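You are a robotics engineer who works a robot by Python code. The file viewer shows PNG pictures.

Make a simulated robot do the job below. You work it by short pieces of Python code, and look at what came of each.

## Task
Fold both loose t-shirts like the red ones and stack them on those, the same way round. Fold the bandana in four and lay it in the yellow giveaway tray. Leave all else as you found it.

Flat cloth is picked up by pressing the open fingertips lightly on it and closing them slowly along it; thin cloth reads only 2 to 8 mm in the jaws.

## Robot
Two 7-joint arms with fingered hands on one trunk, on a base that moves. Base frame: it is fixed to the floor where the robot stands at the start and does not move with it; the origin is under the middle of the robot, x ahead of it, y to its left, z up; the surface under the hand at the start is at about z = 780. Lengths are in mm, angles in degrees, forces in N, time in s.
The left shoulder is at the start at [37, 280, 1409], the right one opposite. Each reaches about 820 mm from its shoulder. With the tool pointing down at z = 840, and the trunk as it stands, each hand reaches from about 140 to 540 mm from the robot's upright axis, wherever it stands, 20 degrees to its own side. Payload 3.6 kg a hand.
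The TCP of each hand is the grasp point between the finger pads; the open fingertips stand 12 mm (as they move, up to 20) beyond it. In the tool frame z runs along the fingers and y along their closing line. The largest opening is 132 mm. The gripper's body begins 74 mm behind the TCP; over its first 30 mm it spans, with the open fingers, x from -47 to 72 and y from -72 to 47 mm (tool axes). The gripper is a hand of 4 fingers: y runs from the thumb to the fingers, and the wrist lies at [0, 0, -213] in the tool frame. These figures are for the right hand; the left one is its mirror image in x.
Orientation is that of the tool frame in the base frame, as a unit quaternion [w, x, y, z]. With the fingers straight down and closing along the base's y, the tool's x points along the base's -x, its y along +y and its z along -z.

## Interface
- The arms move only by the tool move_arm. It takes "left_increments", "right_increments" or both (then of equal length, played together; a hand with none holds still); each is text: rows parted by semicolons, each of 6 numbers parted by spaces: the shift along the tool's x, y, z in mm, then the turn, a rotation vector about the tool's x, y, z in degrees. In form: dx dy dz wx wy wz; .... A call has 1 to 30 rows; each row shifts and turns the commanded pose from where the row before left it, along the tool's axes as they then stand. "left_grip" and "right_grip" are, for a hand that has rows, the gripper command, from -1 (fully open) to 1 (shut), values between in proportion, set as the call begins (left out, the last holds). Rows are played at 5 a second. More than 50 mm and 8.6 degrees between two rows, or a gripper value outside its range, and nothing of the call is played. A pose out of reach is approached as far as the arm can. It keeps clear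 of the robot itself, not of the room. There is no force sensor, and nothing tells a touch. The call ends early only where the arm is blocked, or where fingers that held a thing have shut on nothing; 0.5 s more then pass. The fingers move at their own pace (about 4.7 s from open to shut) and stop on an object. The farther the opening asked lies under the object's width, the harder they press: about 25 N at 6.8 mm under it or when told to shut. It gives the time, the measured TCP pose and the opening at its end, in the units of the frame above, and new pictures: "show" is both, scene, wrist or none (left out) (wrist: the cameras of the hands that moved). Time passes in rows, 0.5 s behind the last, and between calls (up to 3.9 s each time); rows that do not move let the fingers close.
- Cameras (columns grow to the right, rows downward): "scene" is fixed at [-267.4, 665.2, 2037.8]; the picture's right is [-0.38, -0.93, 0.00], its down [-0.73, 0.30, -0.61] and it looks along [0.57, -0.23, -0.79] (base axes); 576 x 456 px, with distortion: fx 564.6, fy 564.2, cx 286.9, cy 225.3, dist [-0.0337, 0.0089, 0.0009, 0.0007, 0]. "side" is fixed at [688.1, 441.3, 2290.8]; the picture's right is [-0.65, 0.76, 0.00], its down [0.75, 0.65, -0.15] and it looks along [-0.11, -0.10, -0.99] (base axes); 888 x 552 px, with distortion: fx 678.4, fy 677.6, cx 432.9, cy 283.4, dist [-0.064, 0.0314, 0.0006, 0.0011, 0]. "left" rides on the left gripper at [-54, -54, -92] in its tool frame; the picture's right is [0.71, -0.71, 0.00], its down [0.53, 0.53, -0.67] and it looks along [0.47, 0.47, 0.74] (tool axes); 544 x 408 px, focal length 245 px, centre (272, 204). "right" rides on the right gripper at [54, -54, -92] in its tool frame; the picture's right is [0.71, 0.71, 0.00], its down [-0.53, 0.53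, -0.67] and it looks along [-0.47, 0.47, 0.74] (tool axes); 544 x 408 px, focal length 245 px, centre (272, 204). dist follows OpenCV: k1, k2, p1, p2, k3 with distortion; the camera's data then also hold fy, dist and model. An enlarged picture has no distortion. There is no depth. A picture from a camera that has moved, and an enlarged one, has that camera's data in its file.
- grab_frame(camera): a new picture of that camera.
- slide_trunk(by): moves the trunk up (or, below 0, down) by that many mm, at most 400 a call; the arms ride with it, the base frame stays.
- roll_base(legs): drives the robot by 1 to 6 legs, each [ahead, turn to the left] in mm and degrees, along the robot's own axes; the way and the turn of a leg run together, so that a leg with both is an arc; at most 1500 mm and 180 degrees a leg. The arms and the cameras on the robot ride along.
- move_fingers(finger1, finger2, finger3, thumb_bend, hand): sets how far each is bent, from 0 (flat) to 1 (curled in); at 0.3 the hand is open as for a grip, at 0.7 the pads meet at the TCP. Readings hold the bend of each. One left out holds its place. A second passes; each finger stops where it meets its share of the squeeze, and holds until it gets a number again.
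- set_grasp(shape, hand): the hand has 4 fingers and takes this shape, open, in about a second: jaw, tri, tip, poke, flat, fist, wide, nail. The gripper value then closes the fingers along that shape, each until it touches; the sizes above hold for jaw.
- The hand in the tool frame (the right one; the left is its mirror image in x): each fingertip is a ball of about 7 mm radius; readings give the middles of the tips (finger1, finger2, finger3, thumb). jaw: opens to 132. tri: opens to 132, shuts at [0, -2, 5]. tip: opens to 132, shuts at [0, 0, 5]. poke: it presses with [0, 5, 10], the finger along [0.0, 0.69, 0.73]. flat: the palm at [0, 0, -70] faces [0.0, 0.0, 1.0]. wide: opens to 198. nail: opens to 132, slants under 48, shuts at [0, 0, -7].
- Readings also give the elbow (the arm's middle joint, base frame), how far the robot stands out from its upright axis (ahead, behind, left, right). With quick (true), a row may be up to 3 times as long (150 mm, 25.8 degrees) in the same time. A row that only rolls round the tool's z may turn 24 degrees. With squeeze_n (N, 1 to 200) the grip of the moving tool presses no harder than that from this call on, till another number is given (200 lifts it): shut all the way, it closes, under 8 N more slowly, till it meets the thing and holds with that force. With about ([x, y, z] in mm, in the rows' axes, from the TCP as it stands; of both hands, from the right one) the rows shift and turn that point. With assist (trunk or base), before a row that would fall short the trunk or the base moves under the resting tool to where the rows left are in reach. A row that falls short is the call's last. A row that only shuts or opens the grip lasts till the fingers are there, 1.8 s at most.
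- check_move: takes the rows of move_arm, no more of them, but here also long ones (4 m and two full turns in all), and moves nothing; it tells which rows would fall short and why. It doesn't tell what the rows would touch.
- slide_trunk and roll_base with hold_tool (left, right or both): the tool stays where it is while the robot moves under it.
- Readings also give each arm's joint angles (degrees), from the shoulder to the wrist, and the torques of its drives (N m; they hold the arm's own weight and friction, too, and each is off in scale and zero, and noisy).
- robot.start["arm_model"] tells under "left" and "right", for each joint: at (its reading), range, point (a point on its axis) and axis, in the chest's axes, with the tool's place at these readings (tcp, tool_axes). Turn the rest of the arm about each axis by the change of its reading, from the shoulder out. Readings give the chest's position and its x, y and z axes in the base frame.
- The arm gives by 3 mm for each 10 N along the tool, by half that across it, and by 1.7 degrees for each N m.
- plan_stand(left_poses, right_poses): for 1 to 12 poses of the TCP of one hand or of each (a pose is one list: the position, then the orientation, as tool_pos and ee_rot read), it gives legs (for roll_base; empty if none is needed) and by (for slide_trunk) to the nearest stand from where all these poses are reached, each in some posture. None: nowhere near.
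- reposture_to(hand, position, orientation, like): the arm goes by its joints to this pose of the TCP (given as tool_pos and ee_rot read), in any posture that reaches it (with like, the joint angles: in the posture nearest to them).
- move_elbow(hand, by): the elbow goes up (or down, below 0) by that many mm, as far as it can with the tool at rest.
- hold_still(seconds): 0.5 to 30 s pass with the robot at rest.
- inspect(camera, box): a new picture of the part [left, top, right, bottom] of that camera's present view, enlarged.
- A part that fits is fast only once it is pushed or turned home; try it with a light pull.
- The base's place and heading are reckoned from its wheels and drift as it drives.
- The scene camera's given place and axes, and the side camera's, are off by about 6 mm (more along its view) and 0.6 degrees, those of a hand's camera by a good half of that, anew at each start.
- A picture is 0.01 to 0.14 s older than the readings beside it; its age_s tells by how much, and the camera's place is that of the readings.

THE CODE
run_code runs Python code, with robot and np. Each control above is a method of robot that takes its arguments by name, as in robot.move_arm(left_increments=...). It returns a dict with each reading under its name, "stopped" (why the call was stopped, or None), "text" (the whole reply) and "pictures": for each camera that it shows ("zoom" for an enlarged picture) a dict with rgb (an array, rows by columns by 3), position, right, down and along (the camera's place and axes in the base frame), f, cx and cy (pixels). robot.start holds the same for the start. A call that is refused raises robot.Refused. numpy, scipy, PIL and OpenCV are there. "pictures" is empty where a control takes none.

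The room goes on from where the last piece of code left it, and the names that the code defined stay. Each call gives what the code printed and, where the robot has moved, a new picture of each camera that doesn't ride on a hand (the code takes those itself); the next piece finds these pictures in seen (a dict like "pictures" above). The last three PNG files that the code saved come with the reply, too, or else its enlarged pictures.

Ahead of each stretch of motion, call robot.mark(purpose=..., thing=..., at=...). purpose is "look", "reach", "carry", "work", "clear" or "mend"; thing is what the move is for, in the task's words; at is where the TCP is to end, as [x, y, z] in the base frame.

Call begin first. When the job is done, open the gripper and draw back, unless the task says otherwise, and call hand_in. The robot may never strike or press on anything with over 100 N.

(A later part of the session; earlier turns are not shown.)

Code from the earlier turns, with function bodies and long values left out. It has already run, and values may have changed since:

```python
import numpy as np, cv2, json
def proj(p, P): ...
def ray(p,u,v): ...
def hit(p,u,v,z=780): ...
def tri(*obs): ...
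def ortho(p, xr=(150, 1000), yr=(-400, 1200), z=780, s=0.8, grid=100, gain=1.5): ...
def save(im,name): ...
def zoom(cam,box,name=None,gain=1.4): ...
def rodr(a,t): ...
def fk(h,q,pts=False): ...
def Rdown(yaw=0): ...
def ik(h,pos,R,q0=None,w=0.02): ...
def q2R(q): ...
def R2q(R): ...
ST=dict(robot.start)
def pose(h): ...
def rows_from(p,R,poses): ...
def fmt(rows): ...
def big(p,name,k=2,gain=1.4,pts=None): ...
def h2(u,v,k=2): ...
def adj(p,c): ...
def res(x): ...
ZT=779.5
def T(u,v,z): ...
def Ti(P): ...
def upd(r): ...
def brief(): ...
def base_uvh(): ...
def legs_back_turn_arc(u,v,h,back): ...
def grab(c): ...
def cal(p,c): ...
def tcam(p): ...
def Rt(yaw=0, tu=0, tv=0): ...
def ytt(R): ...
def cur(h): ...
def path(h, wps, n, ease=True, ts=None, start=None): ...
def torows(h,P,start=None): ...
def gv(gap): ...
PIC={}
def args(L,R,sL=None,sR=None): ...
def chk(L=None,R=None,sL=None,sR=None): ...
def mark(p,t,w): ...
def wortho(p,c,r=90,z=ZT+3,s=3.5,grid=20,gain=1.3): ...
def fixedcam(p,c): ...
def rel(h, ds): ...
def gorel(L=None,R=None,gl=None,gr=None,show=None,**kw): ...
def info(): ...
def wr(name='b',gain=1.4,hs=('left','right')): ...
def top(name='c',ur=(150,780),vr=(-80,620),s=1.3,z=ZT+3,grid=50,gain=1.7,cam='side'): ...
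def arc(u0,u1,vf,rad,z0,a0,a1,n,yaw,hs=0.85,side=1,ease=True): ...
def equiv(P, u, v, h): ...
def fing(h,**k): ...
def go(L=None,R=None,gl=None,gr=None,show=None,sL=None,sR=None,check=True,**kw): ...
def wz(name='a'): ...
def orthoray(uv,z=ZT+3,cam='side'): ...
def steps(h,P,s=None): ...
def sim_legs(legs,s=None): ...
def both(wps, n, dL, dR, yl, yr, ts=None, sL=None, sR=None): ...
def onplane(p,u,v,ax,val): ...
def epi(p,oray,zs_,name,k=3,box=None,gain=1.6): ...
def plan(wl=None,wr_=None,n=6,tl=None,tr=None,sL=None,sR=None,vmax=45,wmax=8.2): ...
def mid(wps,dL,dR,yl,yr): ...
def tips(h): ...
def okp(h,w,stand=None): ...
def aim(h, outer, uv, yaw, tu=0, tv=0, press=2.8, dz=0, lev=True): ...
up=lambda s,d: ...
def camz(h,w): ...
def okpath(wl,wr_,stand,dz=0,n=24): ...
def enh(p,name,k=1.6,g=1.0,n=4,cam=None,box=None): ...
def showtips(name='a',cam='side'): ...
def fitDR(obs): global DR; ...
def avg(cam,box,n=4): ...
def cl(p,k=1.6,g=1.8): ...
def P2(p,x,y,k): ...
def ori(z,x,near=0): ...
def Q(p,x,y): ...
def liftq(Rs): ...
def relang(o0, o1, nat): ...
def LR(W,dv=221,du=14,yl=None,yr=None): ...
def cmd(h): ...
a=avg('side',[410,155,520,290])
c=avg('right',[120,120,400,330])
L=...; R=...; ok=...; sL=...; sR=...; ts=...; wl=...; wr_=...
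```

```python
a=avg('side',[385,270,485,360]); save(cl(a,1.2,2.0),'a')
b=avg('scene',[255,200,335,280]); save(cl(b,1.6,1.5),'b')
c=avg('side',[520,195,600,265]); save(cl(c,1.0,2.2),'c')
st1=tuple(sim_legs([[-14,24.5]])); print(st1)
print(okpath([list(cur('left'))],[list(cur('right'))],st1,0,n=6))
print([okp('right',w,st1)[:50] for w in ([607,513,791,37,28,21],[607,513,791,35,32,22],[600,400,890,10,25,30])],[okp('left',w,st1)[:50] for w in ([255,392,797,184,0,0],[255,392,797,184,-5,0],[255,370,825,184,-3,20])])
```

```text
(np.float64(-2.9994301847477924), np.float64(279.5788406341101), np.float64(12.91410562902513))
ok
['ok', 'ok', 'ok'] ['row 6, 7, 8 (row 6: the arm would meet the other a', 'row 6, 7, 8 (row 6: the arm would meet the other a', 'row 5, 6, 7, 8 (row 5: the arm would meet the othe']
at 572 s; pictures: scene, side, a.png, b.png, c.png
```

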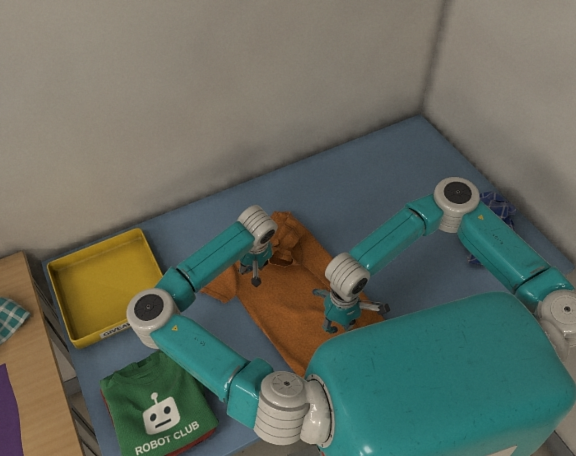

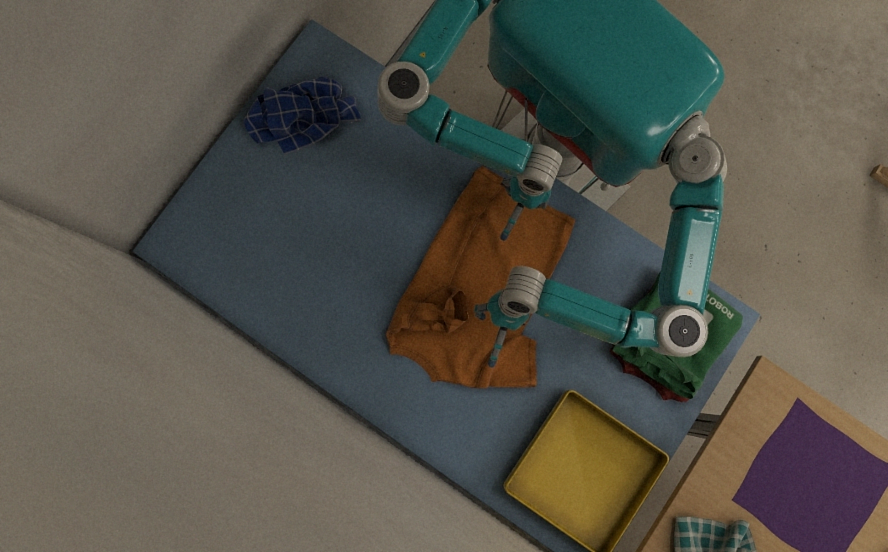

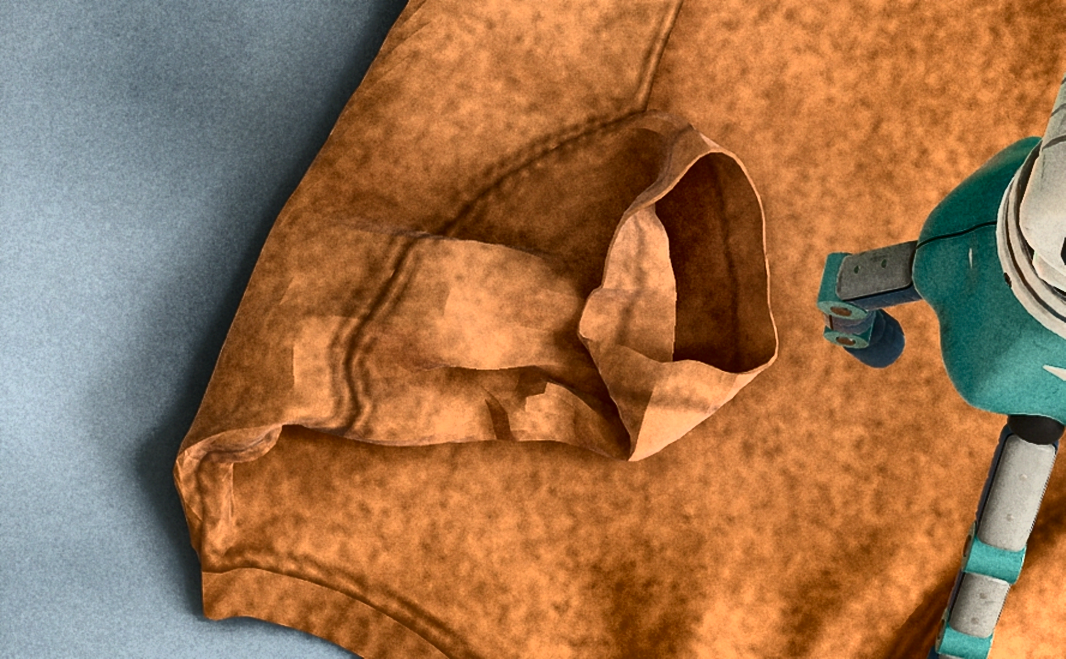

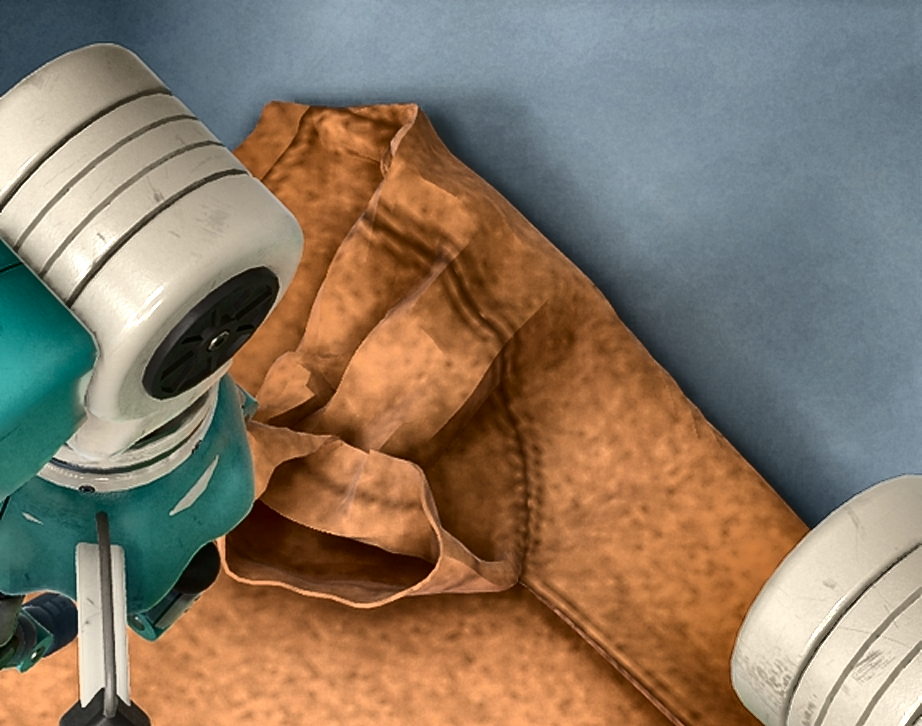

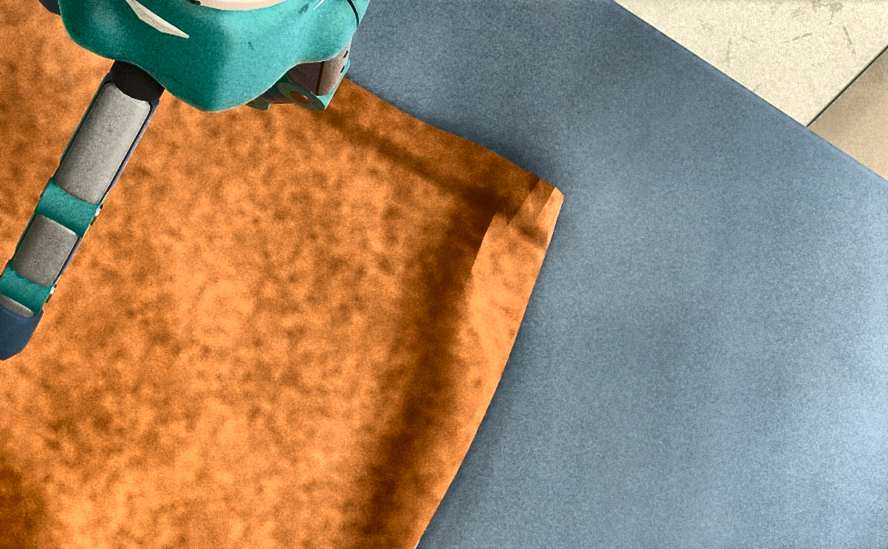

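```python
mark('reach','orange t-shirt',[607,513,791])
r=upd(robot.roll_base(legs=[[-14,24.5]],hold_tool='both')); print(r['stopped'],base_uvh().round(1),cur('left').round(0),cur('right').round(0))
fing('left',finger2=0.585,thumb_bend=0.585); fing('right',finger2=0.595,thumb_bend=0.595)
wl=[[450,470,895,195,6,0],[330,460,890,190,0,0],[258,398,850,186,-2,0]]
wr_=[[400,235,895,-20,0,0],[560,205,885,-50,0,0],[614,228,840,-62,0,0]]
L,R=plan(wl,wr_,n=10); ok=chk(L,R); print(len(L),ok)
if ok:
    r=go(L,R,show='wrist'); wr('b',1.3)
    a=wortho(PIC['left'],(265,395),r=75,z=ZT+8,s=4); b=wortho(PIC['right'],(590,280),r=110,z=ZT+20,s=4*75/110)
    save(np.hstack([a[:600],b[:600]]),'a')
```

```text
None [ -4.3 257.1  12.6] [537. 399. 869. 200.  12.   0.] [287. 299. 870.   4.   0.   0.]
left [1.0, 0.58, 0.01, 0.58] [[17.6, -0.7, -38.9], [-0.4, 26.0, 5.2], [97.5, 0.2, -11.7], [0.0, -26.6, 5.8]]
right [1.0, 0.59, 0.01, 0.59] [[-17.0, 0.0, -37.5], [-0.1, 25.0, 6.0], [-98.3, -0.5, -10.5], [-0.5, -24.8, 5.1]]
12 True
at 582 s; pictures: scene, side, b.png, a.png
```

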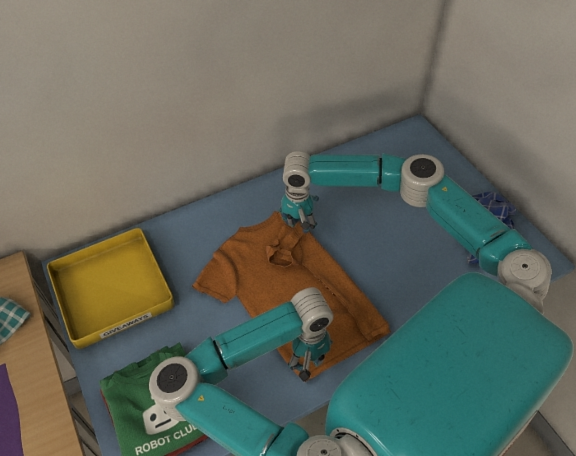

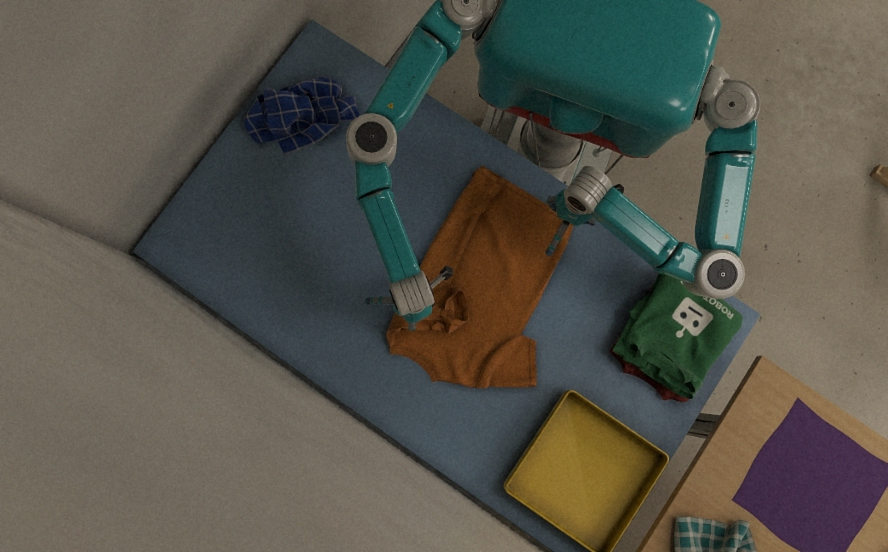

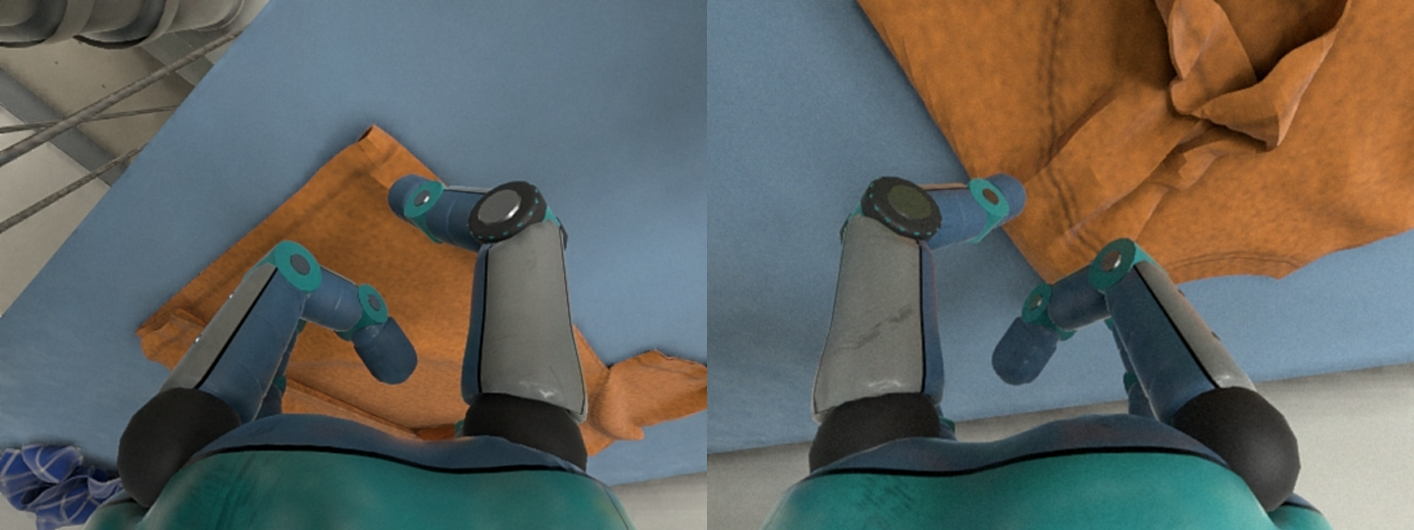

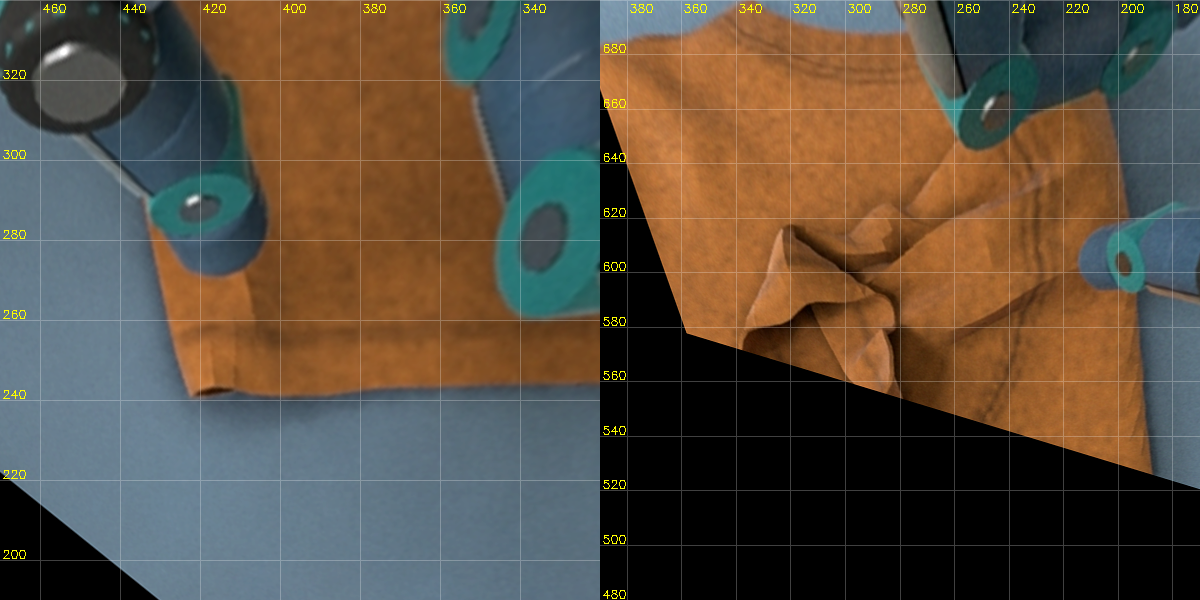

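```python
gl=aim('left',3,(257,421.5),187,-2,0,press=2.6,lev=True)
gr=aim('right',1,(594,535),37,30,22,press=2.8,lev=True)
print(np.round(gl,1),np.round(gr,1),okp('right',gr))
wr_=[[609,246,807,-62,0,0],[585,297,803,-62,0,0],[556,356,803,-60,0,0],[556,395,845,-40,6,5],[590,470,865,10,22,16],up(gr,45)]
tr=[0.1,0.24,0.38,0.54,0.82,1]
wl=[up(gl,35),up(gl,18)]
L,R=plan(wl,wr_,n=22,tr=tr); ok=chk(L,R); print(len(L),ok)
if ok:
    mark('work','orange t-shirt',up(gr,45)[:3])
    r=go(L,R,show='wrist'); wr('b',1.3)
    a=wortho(PIC['left'],(265,395),r=75,z=ZT+8,s=4); b=wortho(PIC['right'],(595,510),r=75,z=ZT+6,s=4)
    save(np.hstack([a[:600],b[:600]]),'c')
    top('a',ur=(170,830),vr=(-60,620),s=1.5,gain=2.0)
```

```text
[260.4 395.1 796.7 187.   -2.1   0.4] [606.4 512.8 789.2  37.   29.2  23.1] row 8 (row 8: the arm would meet the robot's body; short by 10.0 mm and 4.0 degrees; the last pose is in reach with the trunk moved by -50.0 mm; with 
30 True
at 589 s; pictures: scene, side, b.png, c.png, a.png
```

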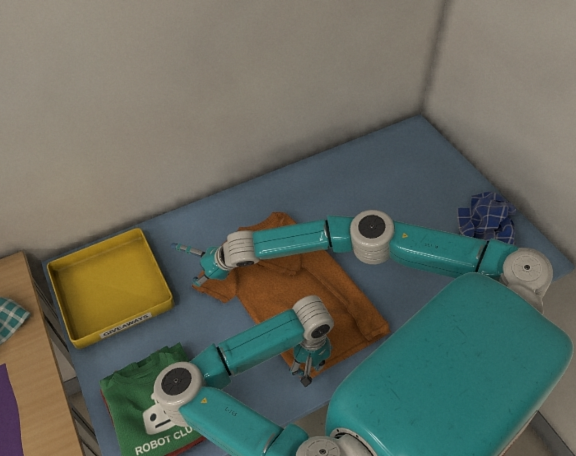

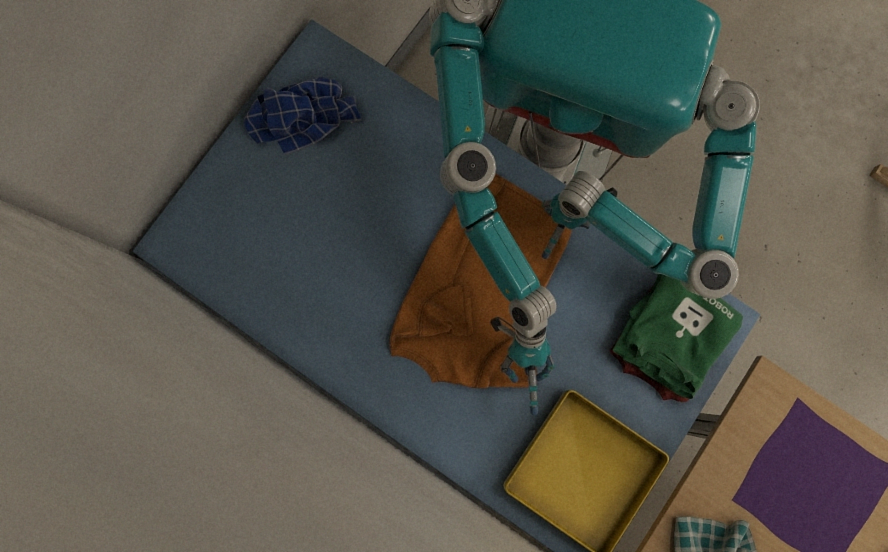

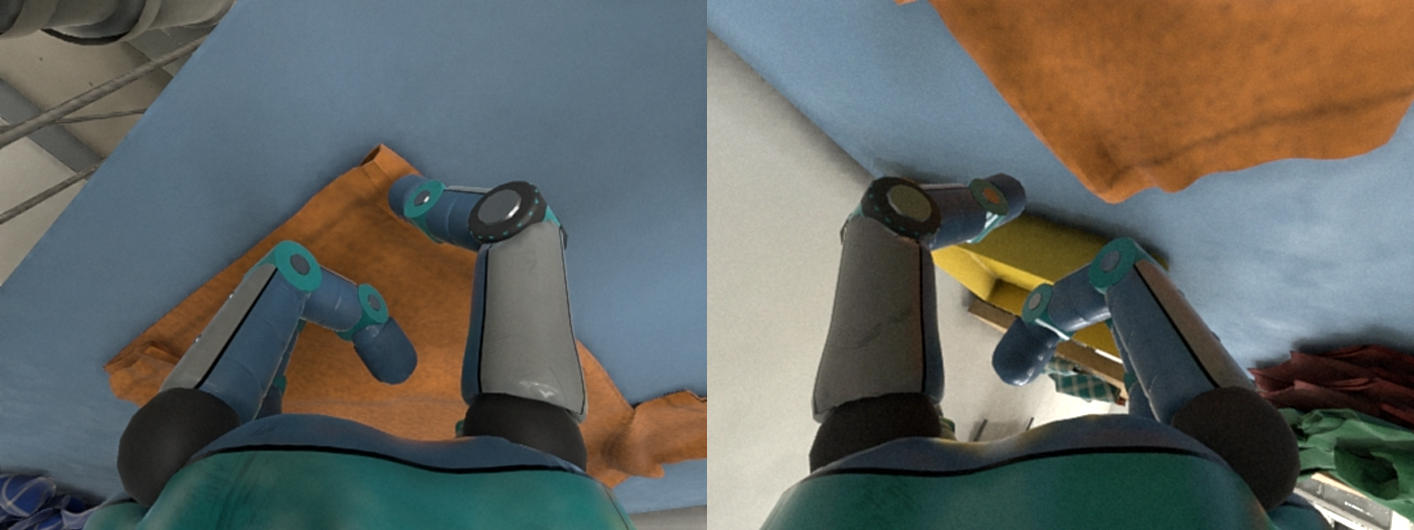

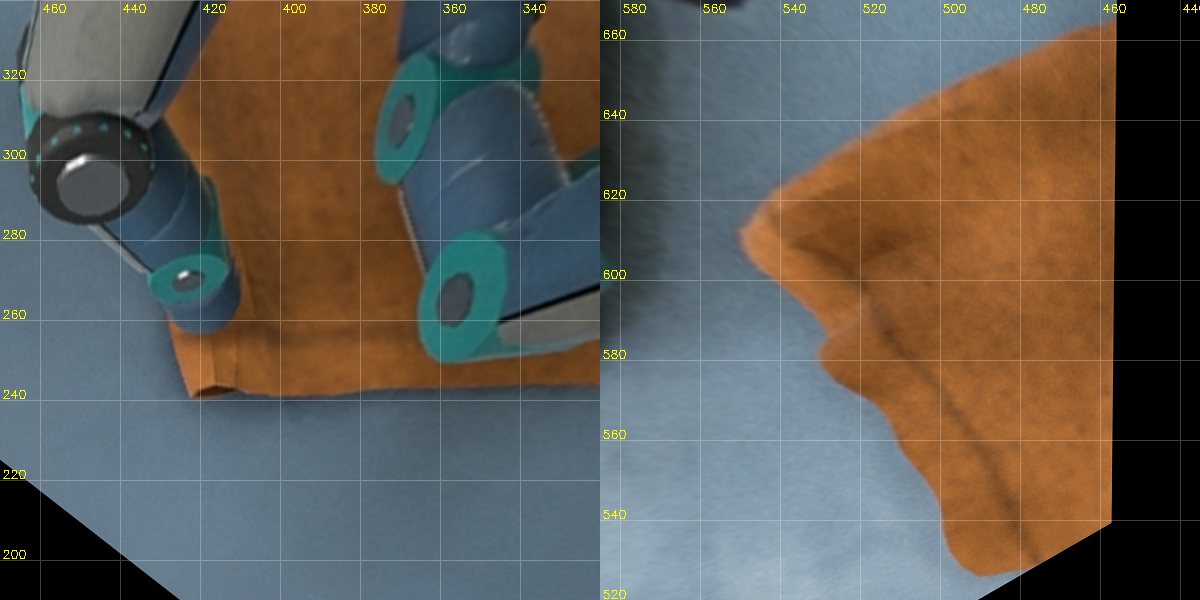

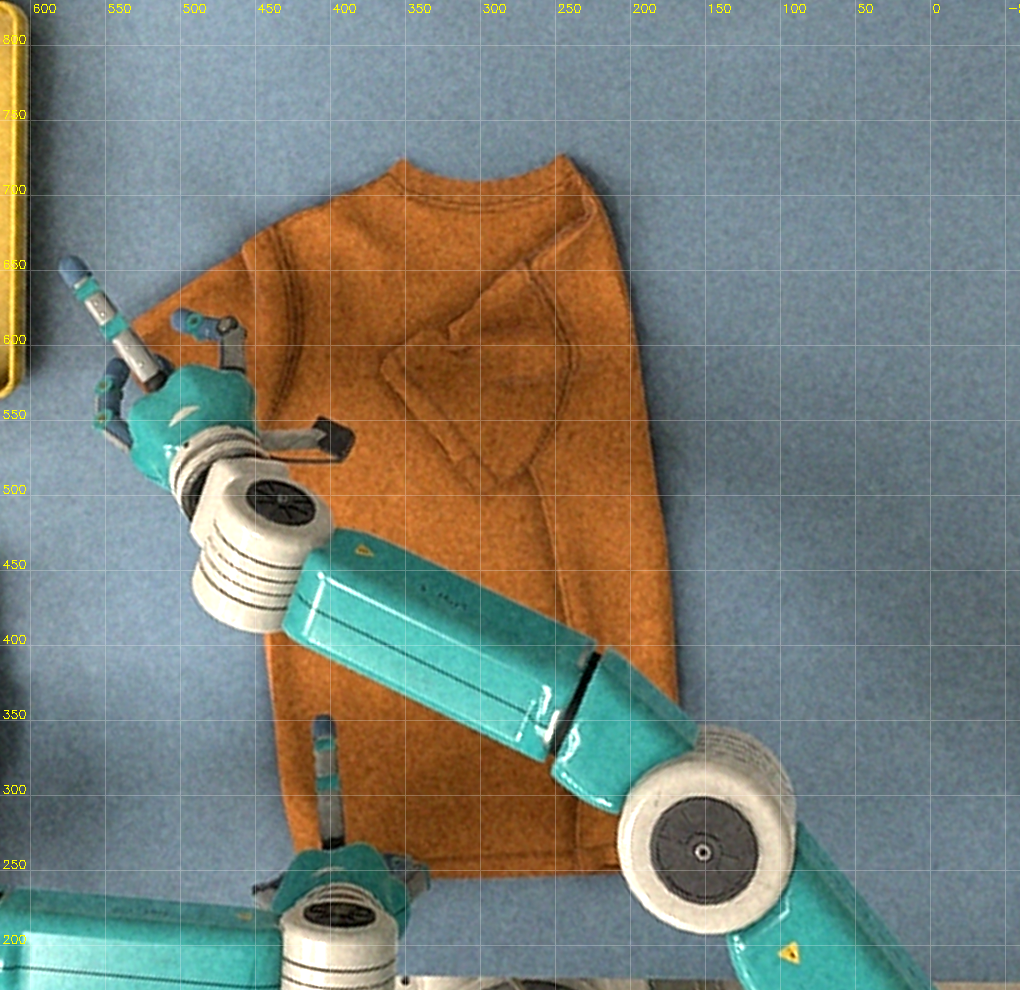

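```python
for yw,tu_,tv_ in((40,29,25),(42,29,27),(45,27,28),(42,32,29),(45,30,30),(48,28,32)):
    gr=aim('right',1,(597,531),yw,tu_,tv_,press=2.8,lev=True)
    L,R=plan([gl],[up(gr,18),gr],n=5)
    ok=chk(L,R)
    if ok: break
print(np.round(gr,1),camz('right',gr),ok)
if ok:
    mark('reach','orange t-shirt',gr[:3])
    r=go(L,R,show='wrist')
    print(tips('left').round(1),tips('right').round(1),cur('left').round(1),cur('right').round(1))
    wr('b',1.3)
```

```text
right hand would fall short: row 5 (row 5: the arm would meet the robot's body; short by 3.0 mm and 0.0 degrees; the last pose is in reach with the trunk moved by -150.0 mm; with assist the robot looks for a place from which the rows are in reach)
[611.2 509.9 789.1  42.   28.8  27.2] 825.0 True
[[278.7 397.6 835.3]
 [262.6 369.  791.6]
 [357.2 406.5 805.4]
 [256.6 421.3 791.4]] [[603.8 502.3 831. ]
 [598.5 530.2 787.9]
 [663.3 555.4 862.1]
 [630.7 494.2 787.3]] [260.  394.8 797.  187.   -2.    0.2] [611.4 510.  791.3  42.1  28.8  27.3]
at 591 s; pictures: scene, side, b.png
```

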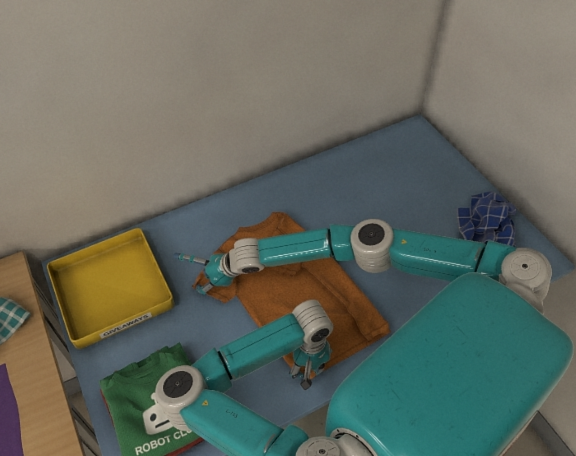

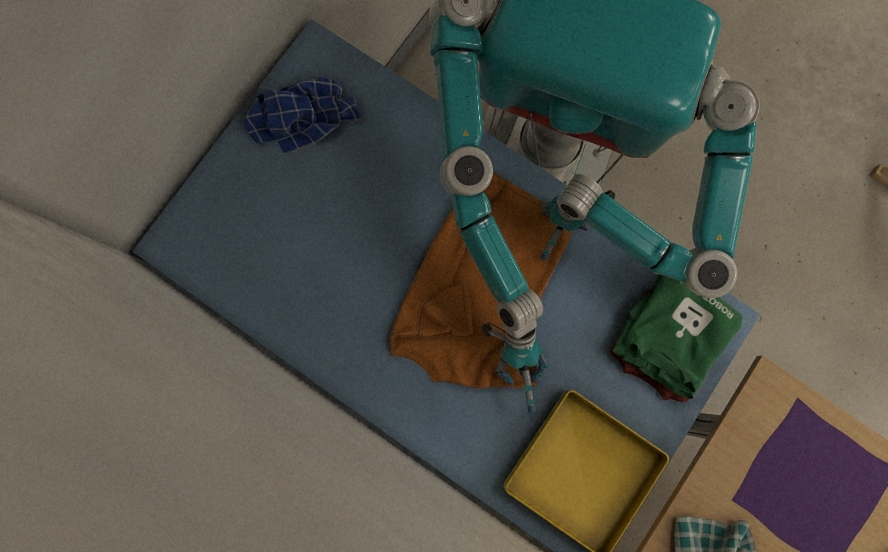

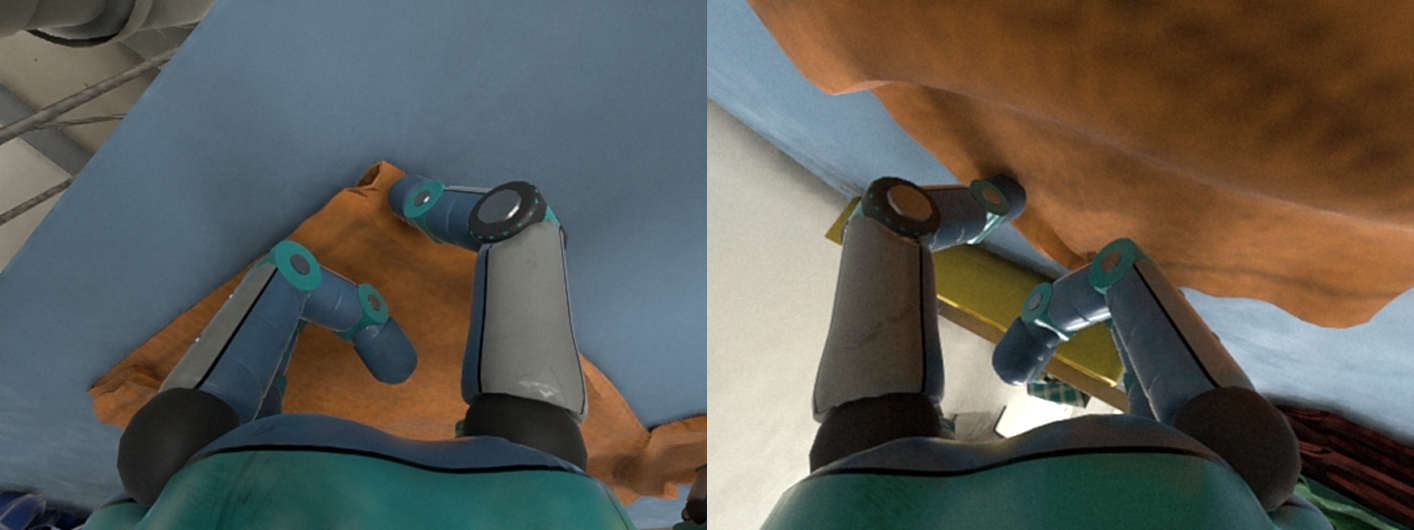

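```python
gl2=list(gl); gl2[2]-=2.2
r=go(np.array([gl2]),None,sL=gl); gl=gl2
print(cur('left').round(1))
fing('left',finger2=0.74,thumb_bend=0.735); fing('right',finger2=0.74,thumb_bend=0.735)
for c in('left','right'): PIC[c]=grab(c)
wz('b')
top('a',ur=(170,830),vr=(-60,620),s=1.5,gain=2.0)
```

```text
[260.5 394.3 796.3 187.   -1.9   0.1]
left [1.0, 0.69, 0.01, 0.72] [[17.6, -0.7, -38.9], [0.7, 8.6, 5.1], [97.5, 0.2, -11.7], [-0.7, -5.8, 4.4]]
right [1.0, 0.7, 0.01, 0.73] [[-17.0, 0.0, -37.5], [0.2, 8.2, 4.6], [-98.3, -0.5, -10.5], [0.4, -5.9, 5.0]]
at 594 s; pictures: scene, side, b.png, a.png
```

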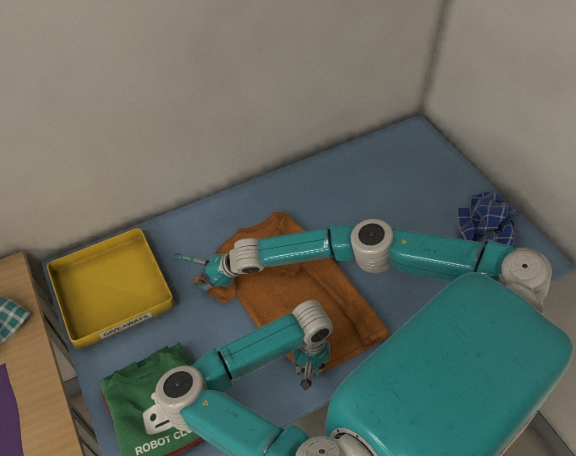

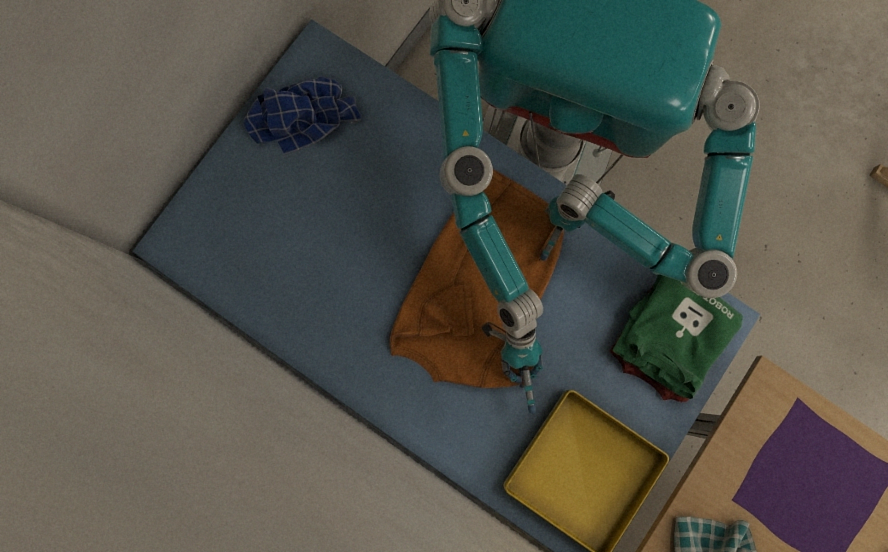

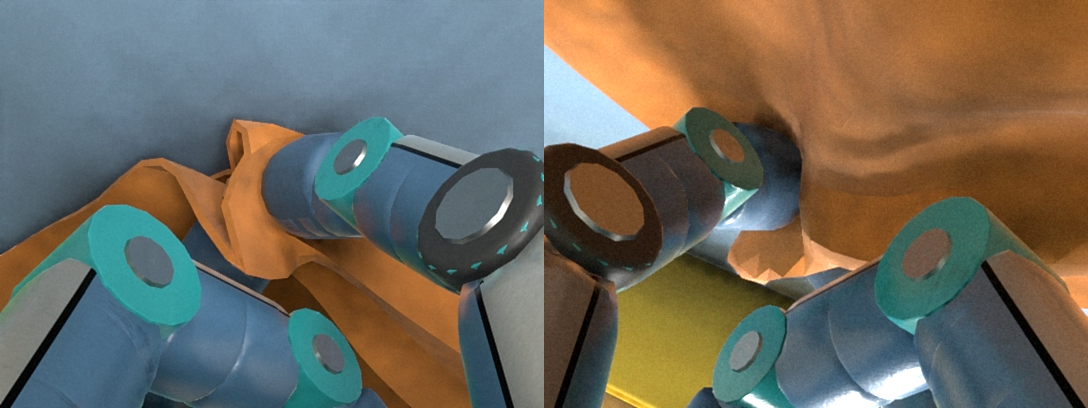

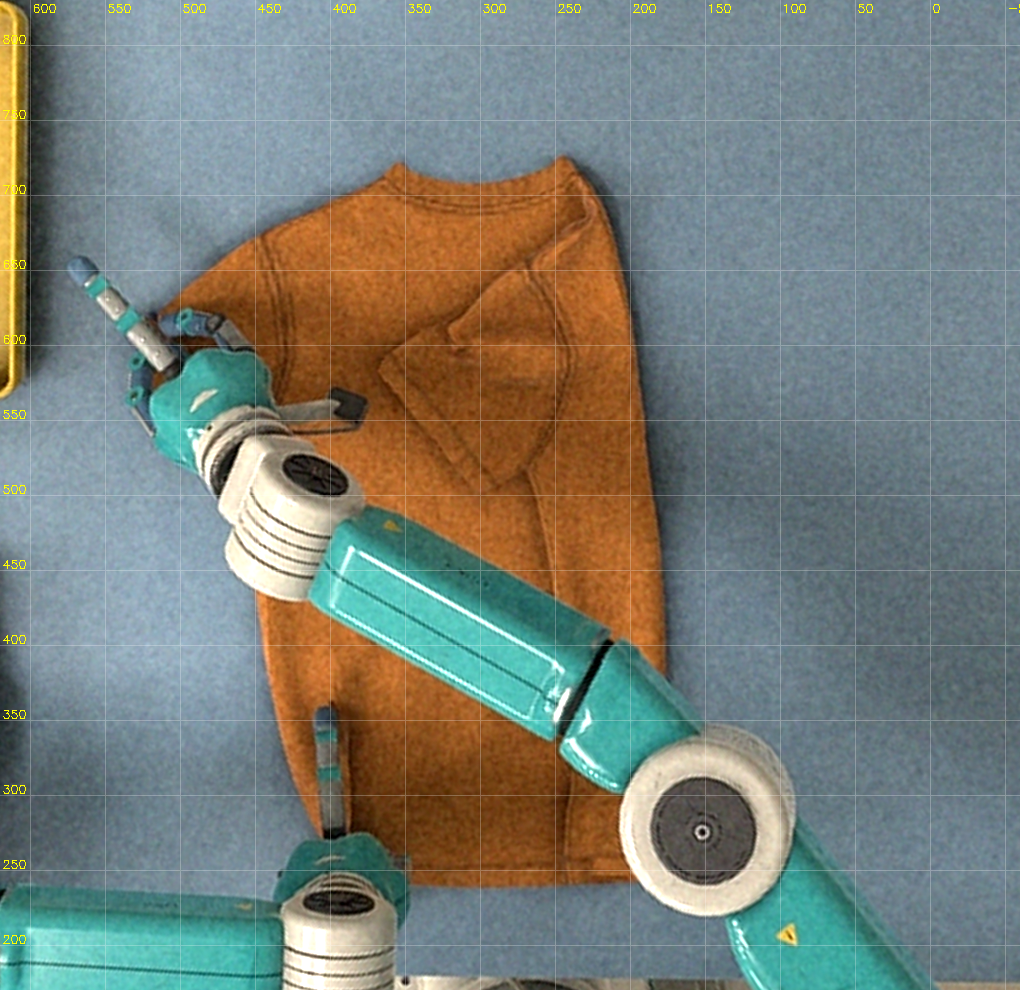

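```python
sL=list(gl); sR=list(gr)
wr_=[[614,492,840,34,28,28],[618,440,886,18,26,30],[622,378,903,0,23,33]]
wl=[[260,392,808,186,-2,5],[260,384,817,186,-2,14],[261,371,824,186,-3,24]]
ts=[0.33,0.66,1]
L,R=plan(wl,wr_,n=8,tl=ts,tr=ts,sL=sL,sR=sR); ok=chk(L,R,sL,sR); print(len(L),ok)
wr2=[[627,315,874,-18,19,40],[631,275,820,-33,16,45]]; wl2=[[262,350,822,185,-4,36],[263,331,811,184,-5,44]]
print(okpath([wl[-1]]+wl2,[wr_[-1]]+wr2,(-4,264,4.5),0,n=24))
if ok:
    mark('work','orange t-shirt',wr2[-1][:3])
    r=go(L,R,sL=sL,sR=sR)
    r=upd(robot.roll_base(legs=[[0,-8.1]],hold_tool='both')); print(r['stopped'],base_uvh().round(1),cur('left').round(0),cur('right').round(0))
    L,R=plan(wl2,wr2,n=7,tl=[.5,1],tr=[.5,1]); ok=chk(L,R); print(len(L),ok)
    if ok:
        r=go(L,R,show='wrist'); sL,sR=wl2[-1],wr2[-1]
        print(ST['left_bend'],ST['right_bend'],tips('left').round(0),tips('right').round(0))
        wr('b',1.3)
    top('a',ur=(170,830),vr=(-60,620),s=1.5,gain=2.0)
```

```text
9 True
ok
None [ -2.2 264.9   4.9] [261. 371. 824. 186.  -3.  24.] [623. 378. 904.   0.  23.  33.]
7 True
[1.0, 0.69, 0.01, 0.7] [1.0, 0.7, 0.01, 0.7] [[284. 306. 839.]
 [263. 327. 802.]
 [361. 331. 816.]
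 [262. 339. 812.]] [[636. 241. 843.]
 [636. 282. 823.]
 [713. 221. 810.]
 [629. 275. 813.]]
at 602 s; pictures: scene, side, b.png, a.png
```

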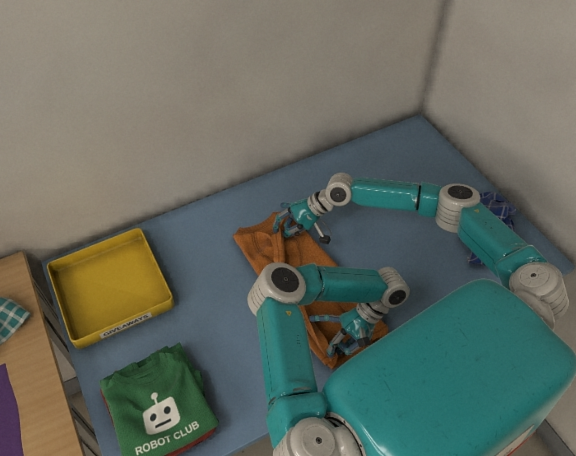

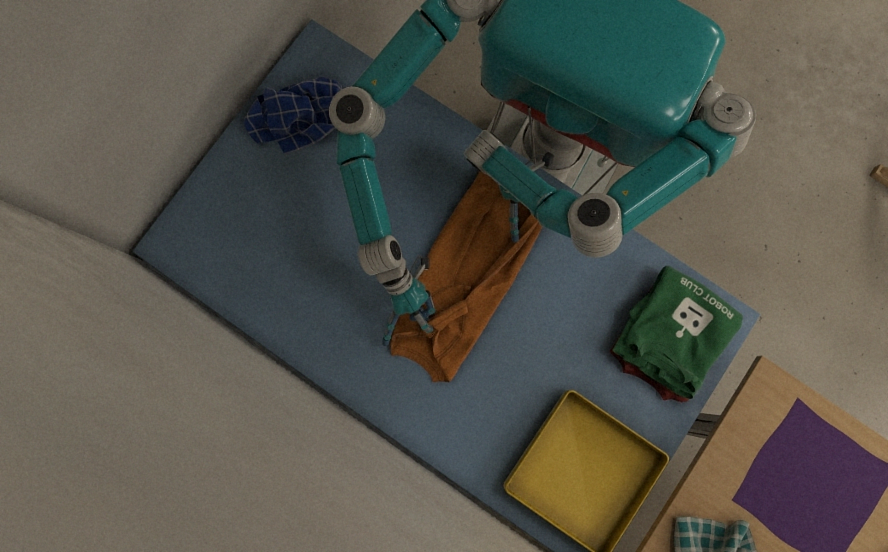

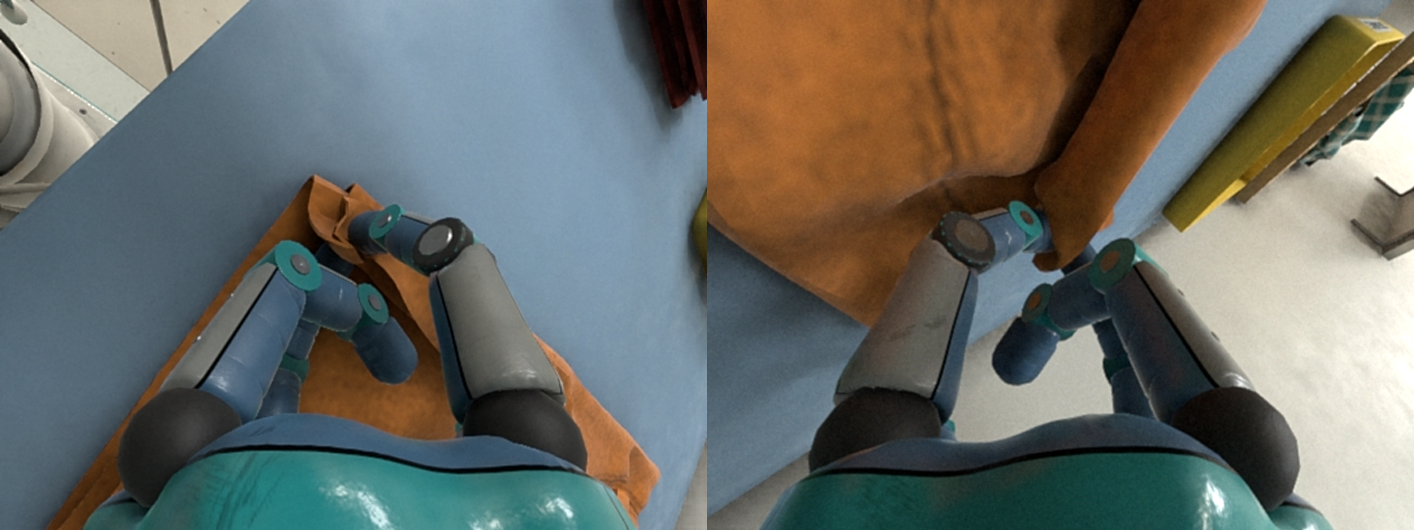

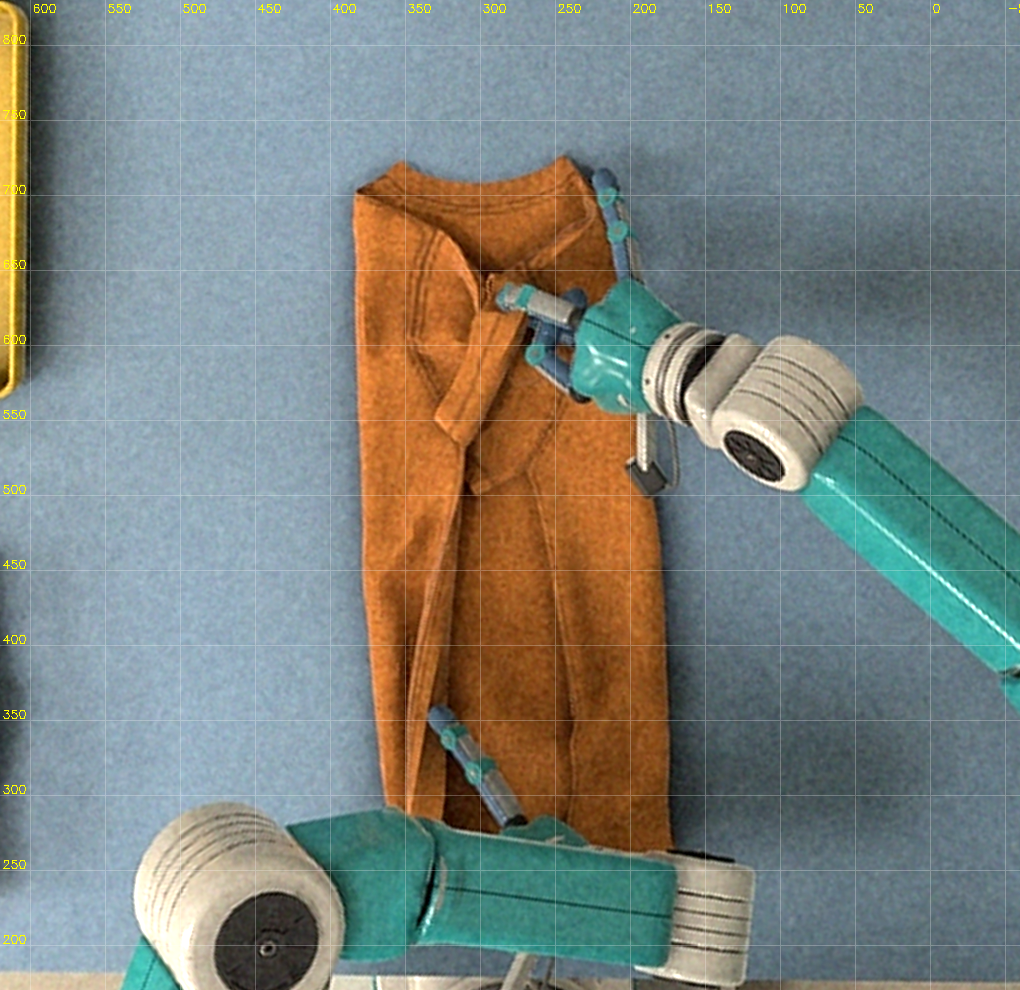

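```python
mark('work','orange t-shirt',[562,250,807])
fing('left',finger2=0.66,thumb_bend=0.55); fing('right',finger2=0.56,thumb_bend=0.62)
wl=[[267,327,820,184,-2,20],[272,325,811,184,0,0],[272,297,808,184,0,0],[272,268,808,184,0,0],[272,258,830,184,0,0],[275,300,880,184,0,0]]
wr_=[[622,272,845,-50,10,28],[612,320,850,-90,3,8],[606,340,815,-112,0,0],[588,303,807,-115,0,0],[566,255,807,-115,0,0],[545,235,860,-110,0,0]]
tl=[0.18,0.36,0.5,0.64,0.78,1]; tr=[0.22,0.5,0.66,0.76,0.88,1]
L,R=plan(wl,wr_,n=20,tl=tl,tr=tr,sL=sL,sR=sR); ok=chk(L,R,sL,sR); print(len(L),ok,steps('right',R,sR))
if ok:
    r=go(L,R,sL=sL,sR=sR,show='wrist'); wr('b',1.3)
    top('a',ur=(170,830),vr=(-60,620),s=1.5,gain=2.0)
```

```text
left [1.0, 0.66, 0.01, 0.55] [[17.6, -0.7, -38.9], [0.5, 14.2, 5.6], [97.5, 0.2, -11.7], [0.3, -28.9, 4.3]]
right [1.0, 0.56, 0.01, 0.63] [[-17.0, 0.0, -37.5], [0.3, 30.2, 5.5], [-98.3, -0.5, -10.5], [0.2, -16.5, 2.4]]
right hand would fall short: row 15, 16, 17, 18 (row 15: the arm is stretched; short by 4.0 mm and 4.0 degrees; another posture of the arm reaches the last pose; with assist the robot looks for a place from which the rows are in reach)
29 False (np.float64(21.4), np.float64(8.1))
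at 604 s; pictures: scene, side
```

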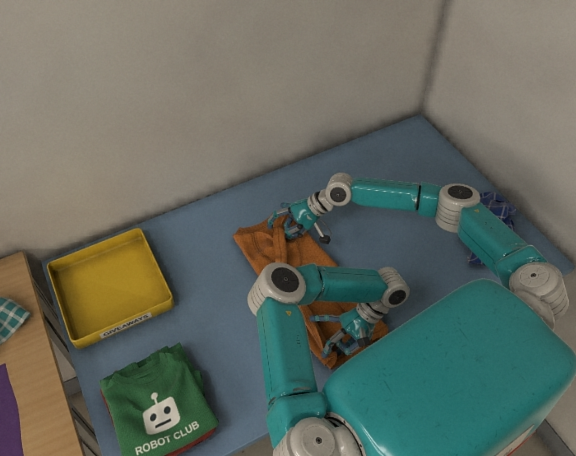

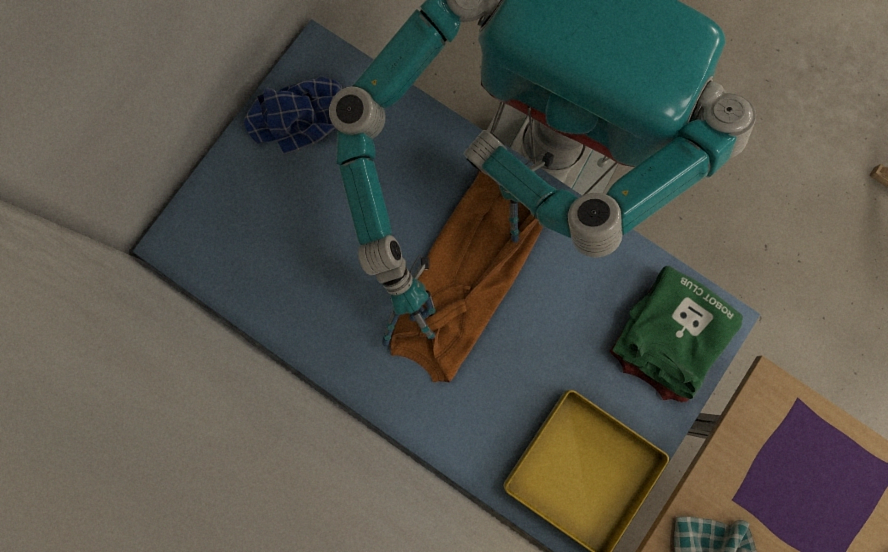

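```python
wr_=[[622,272,845,-50,14,28],[610,318,850,-88,10,10],[603,336,815,-108,7,3],[587,301,807,-112,5,2],[566,255,807,-112,3,0],[545,235,860,-108,0,0]]
L,R=plan(wl,wr_,n=20,tl=tl,tr=tr,sL=sL,sR=sR); ok=chk(L,R,sL,sR); print(len(L),ok,steps('right',R,sR))
if ok:
    r=go(L,R,sL=sL,sR=sR,show='wrist'); wr('b',1.3)
    top('a',ur=(170,830),vr=(-60,620),s=1.5,gain=2.0)
```

```text
right hand would fall short: row 16 (row 16: the arm would meet the robot's body; short by 9.0 mm and 4.0 degrees; another posture of the arm reaches the last pose; with assist the robot looks for a place from which the rows are in reach)
25 False (np.float64(21.0), np.float64(8.1))
at 604 s; pictures: scene, side
```

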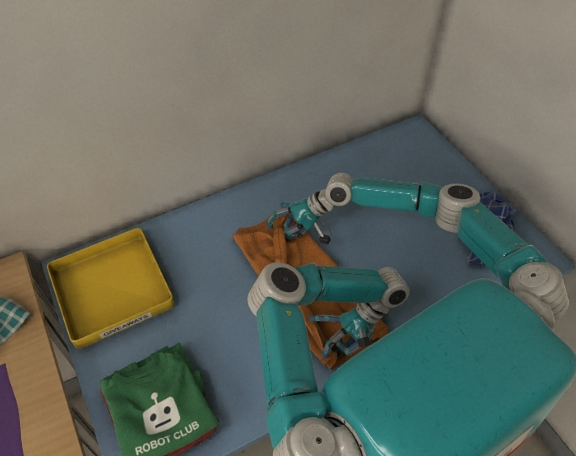

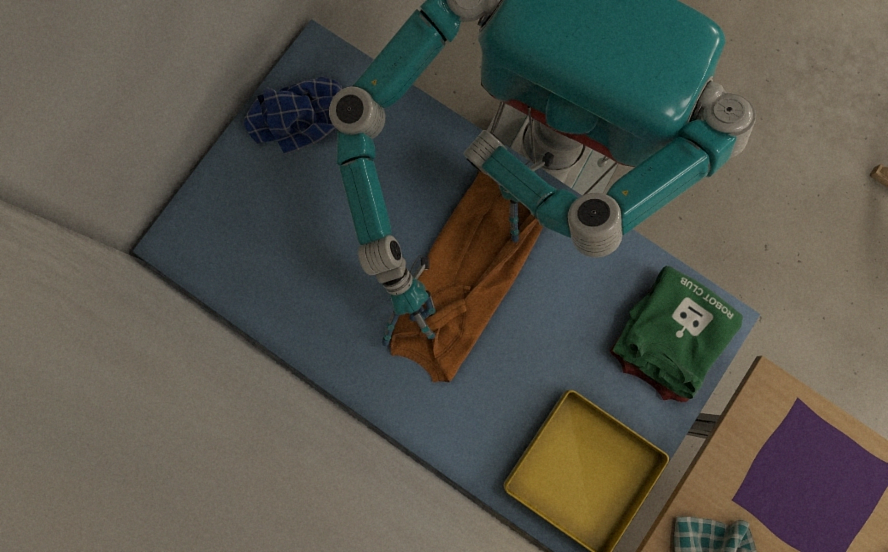

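```python
wr_=[[622,272,845,-15,15,34],[612,318,850,35,11,24],[606,338,815,60,9,18],[588,302,807,62,9,17],[566,255,807,62,8,15],[545,235,860,50,6,10]]
L,R=plan(wl,wr_,n=20,tl=tl,tr=tr,sL=sL,sR=sR); ok=chk(L,R,sL,sR); print(len(L),ok,steps('right',R,sR))
if ok:
    r=go(L,R,sL=sL,sR=sR,show='wrist'); wr('b',1.3)
    top('a',ur=(170,830),vr=(-60,620),s=1.5,gain=2.0)
```

```text
30 True (np.float64(20.2), np.float64(8.8))
Traceback (most recent call last):
  File "code217", line 4, in <module>
    r=go(L,R,sL=sL,sR=sR,show='wrist'); wr('b',1.3)
  File "code30", line 9, in go
    r=upd(robot.move_arm(**a,**kw)); PIC.update(r['pictures'])
          ~~~~~~~~~~~~~~^^^^^^^^^^
Refused: row 13 steps farther than a row can; nothing moved
at 604 s; pictures: scene, side
```

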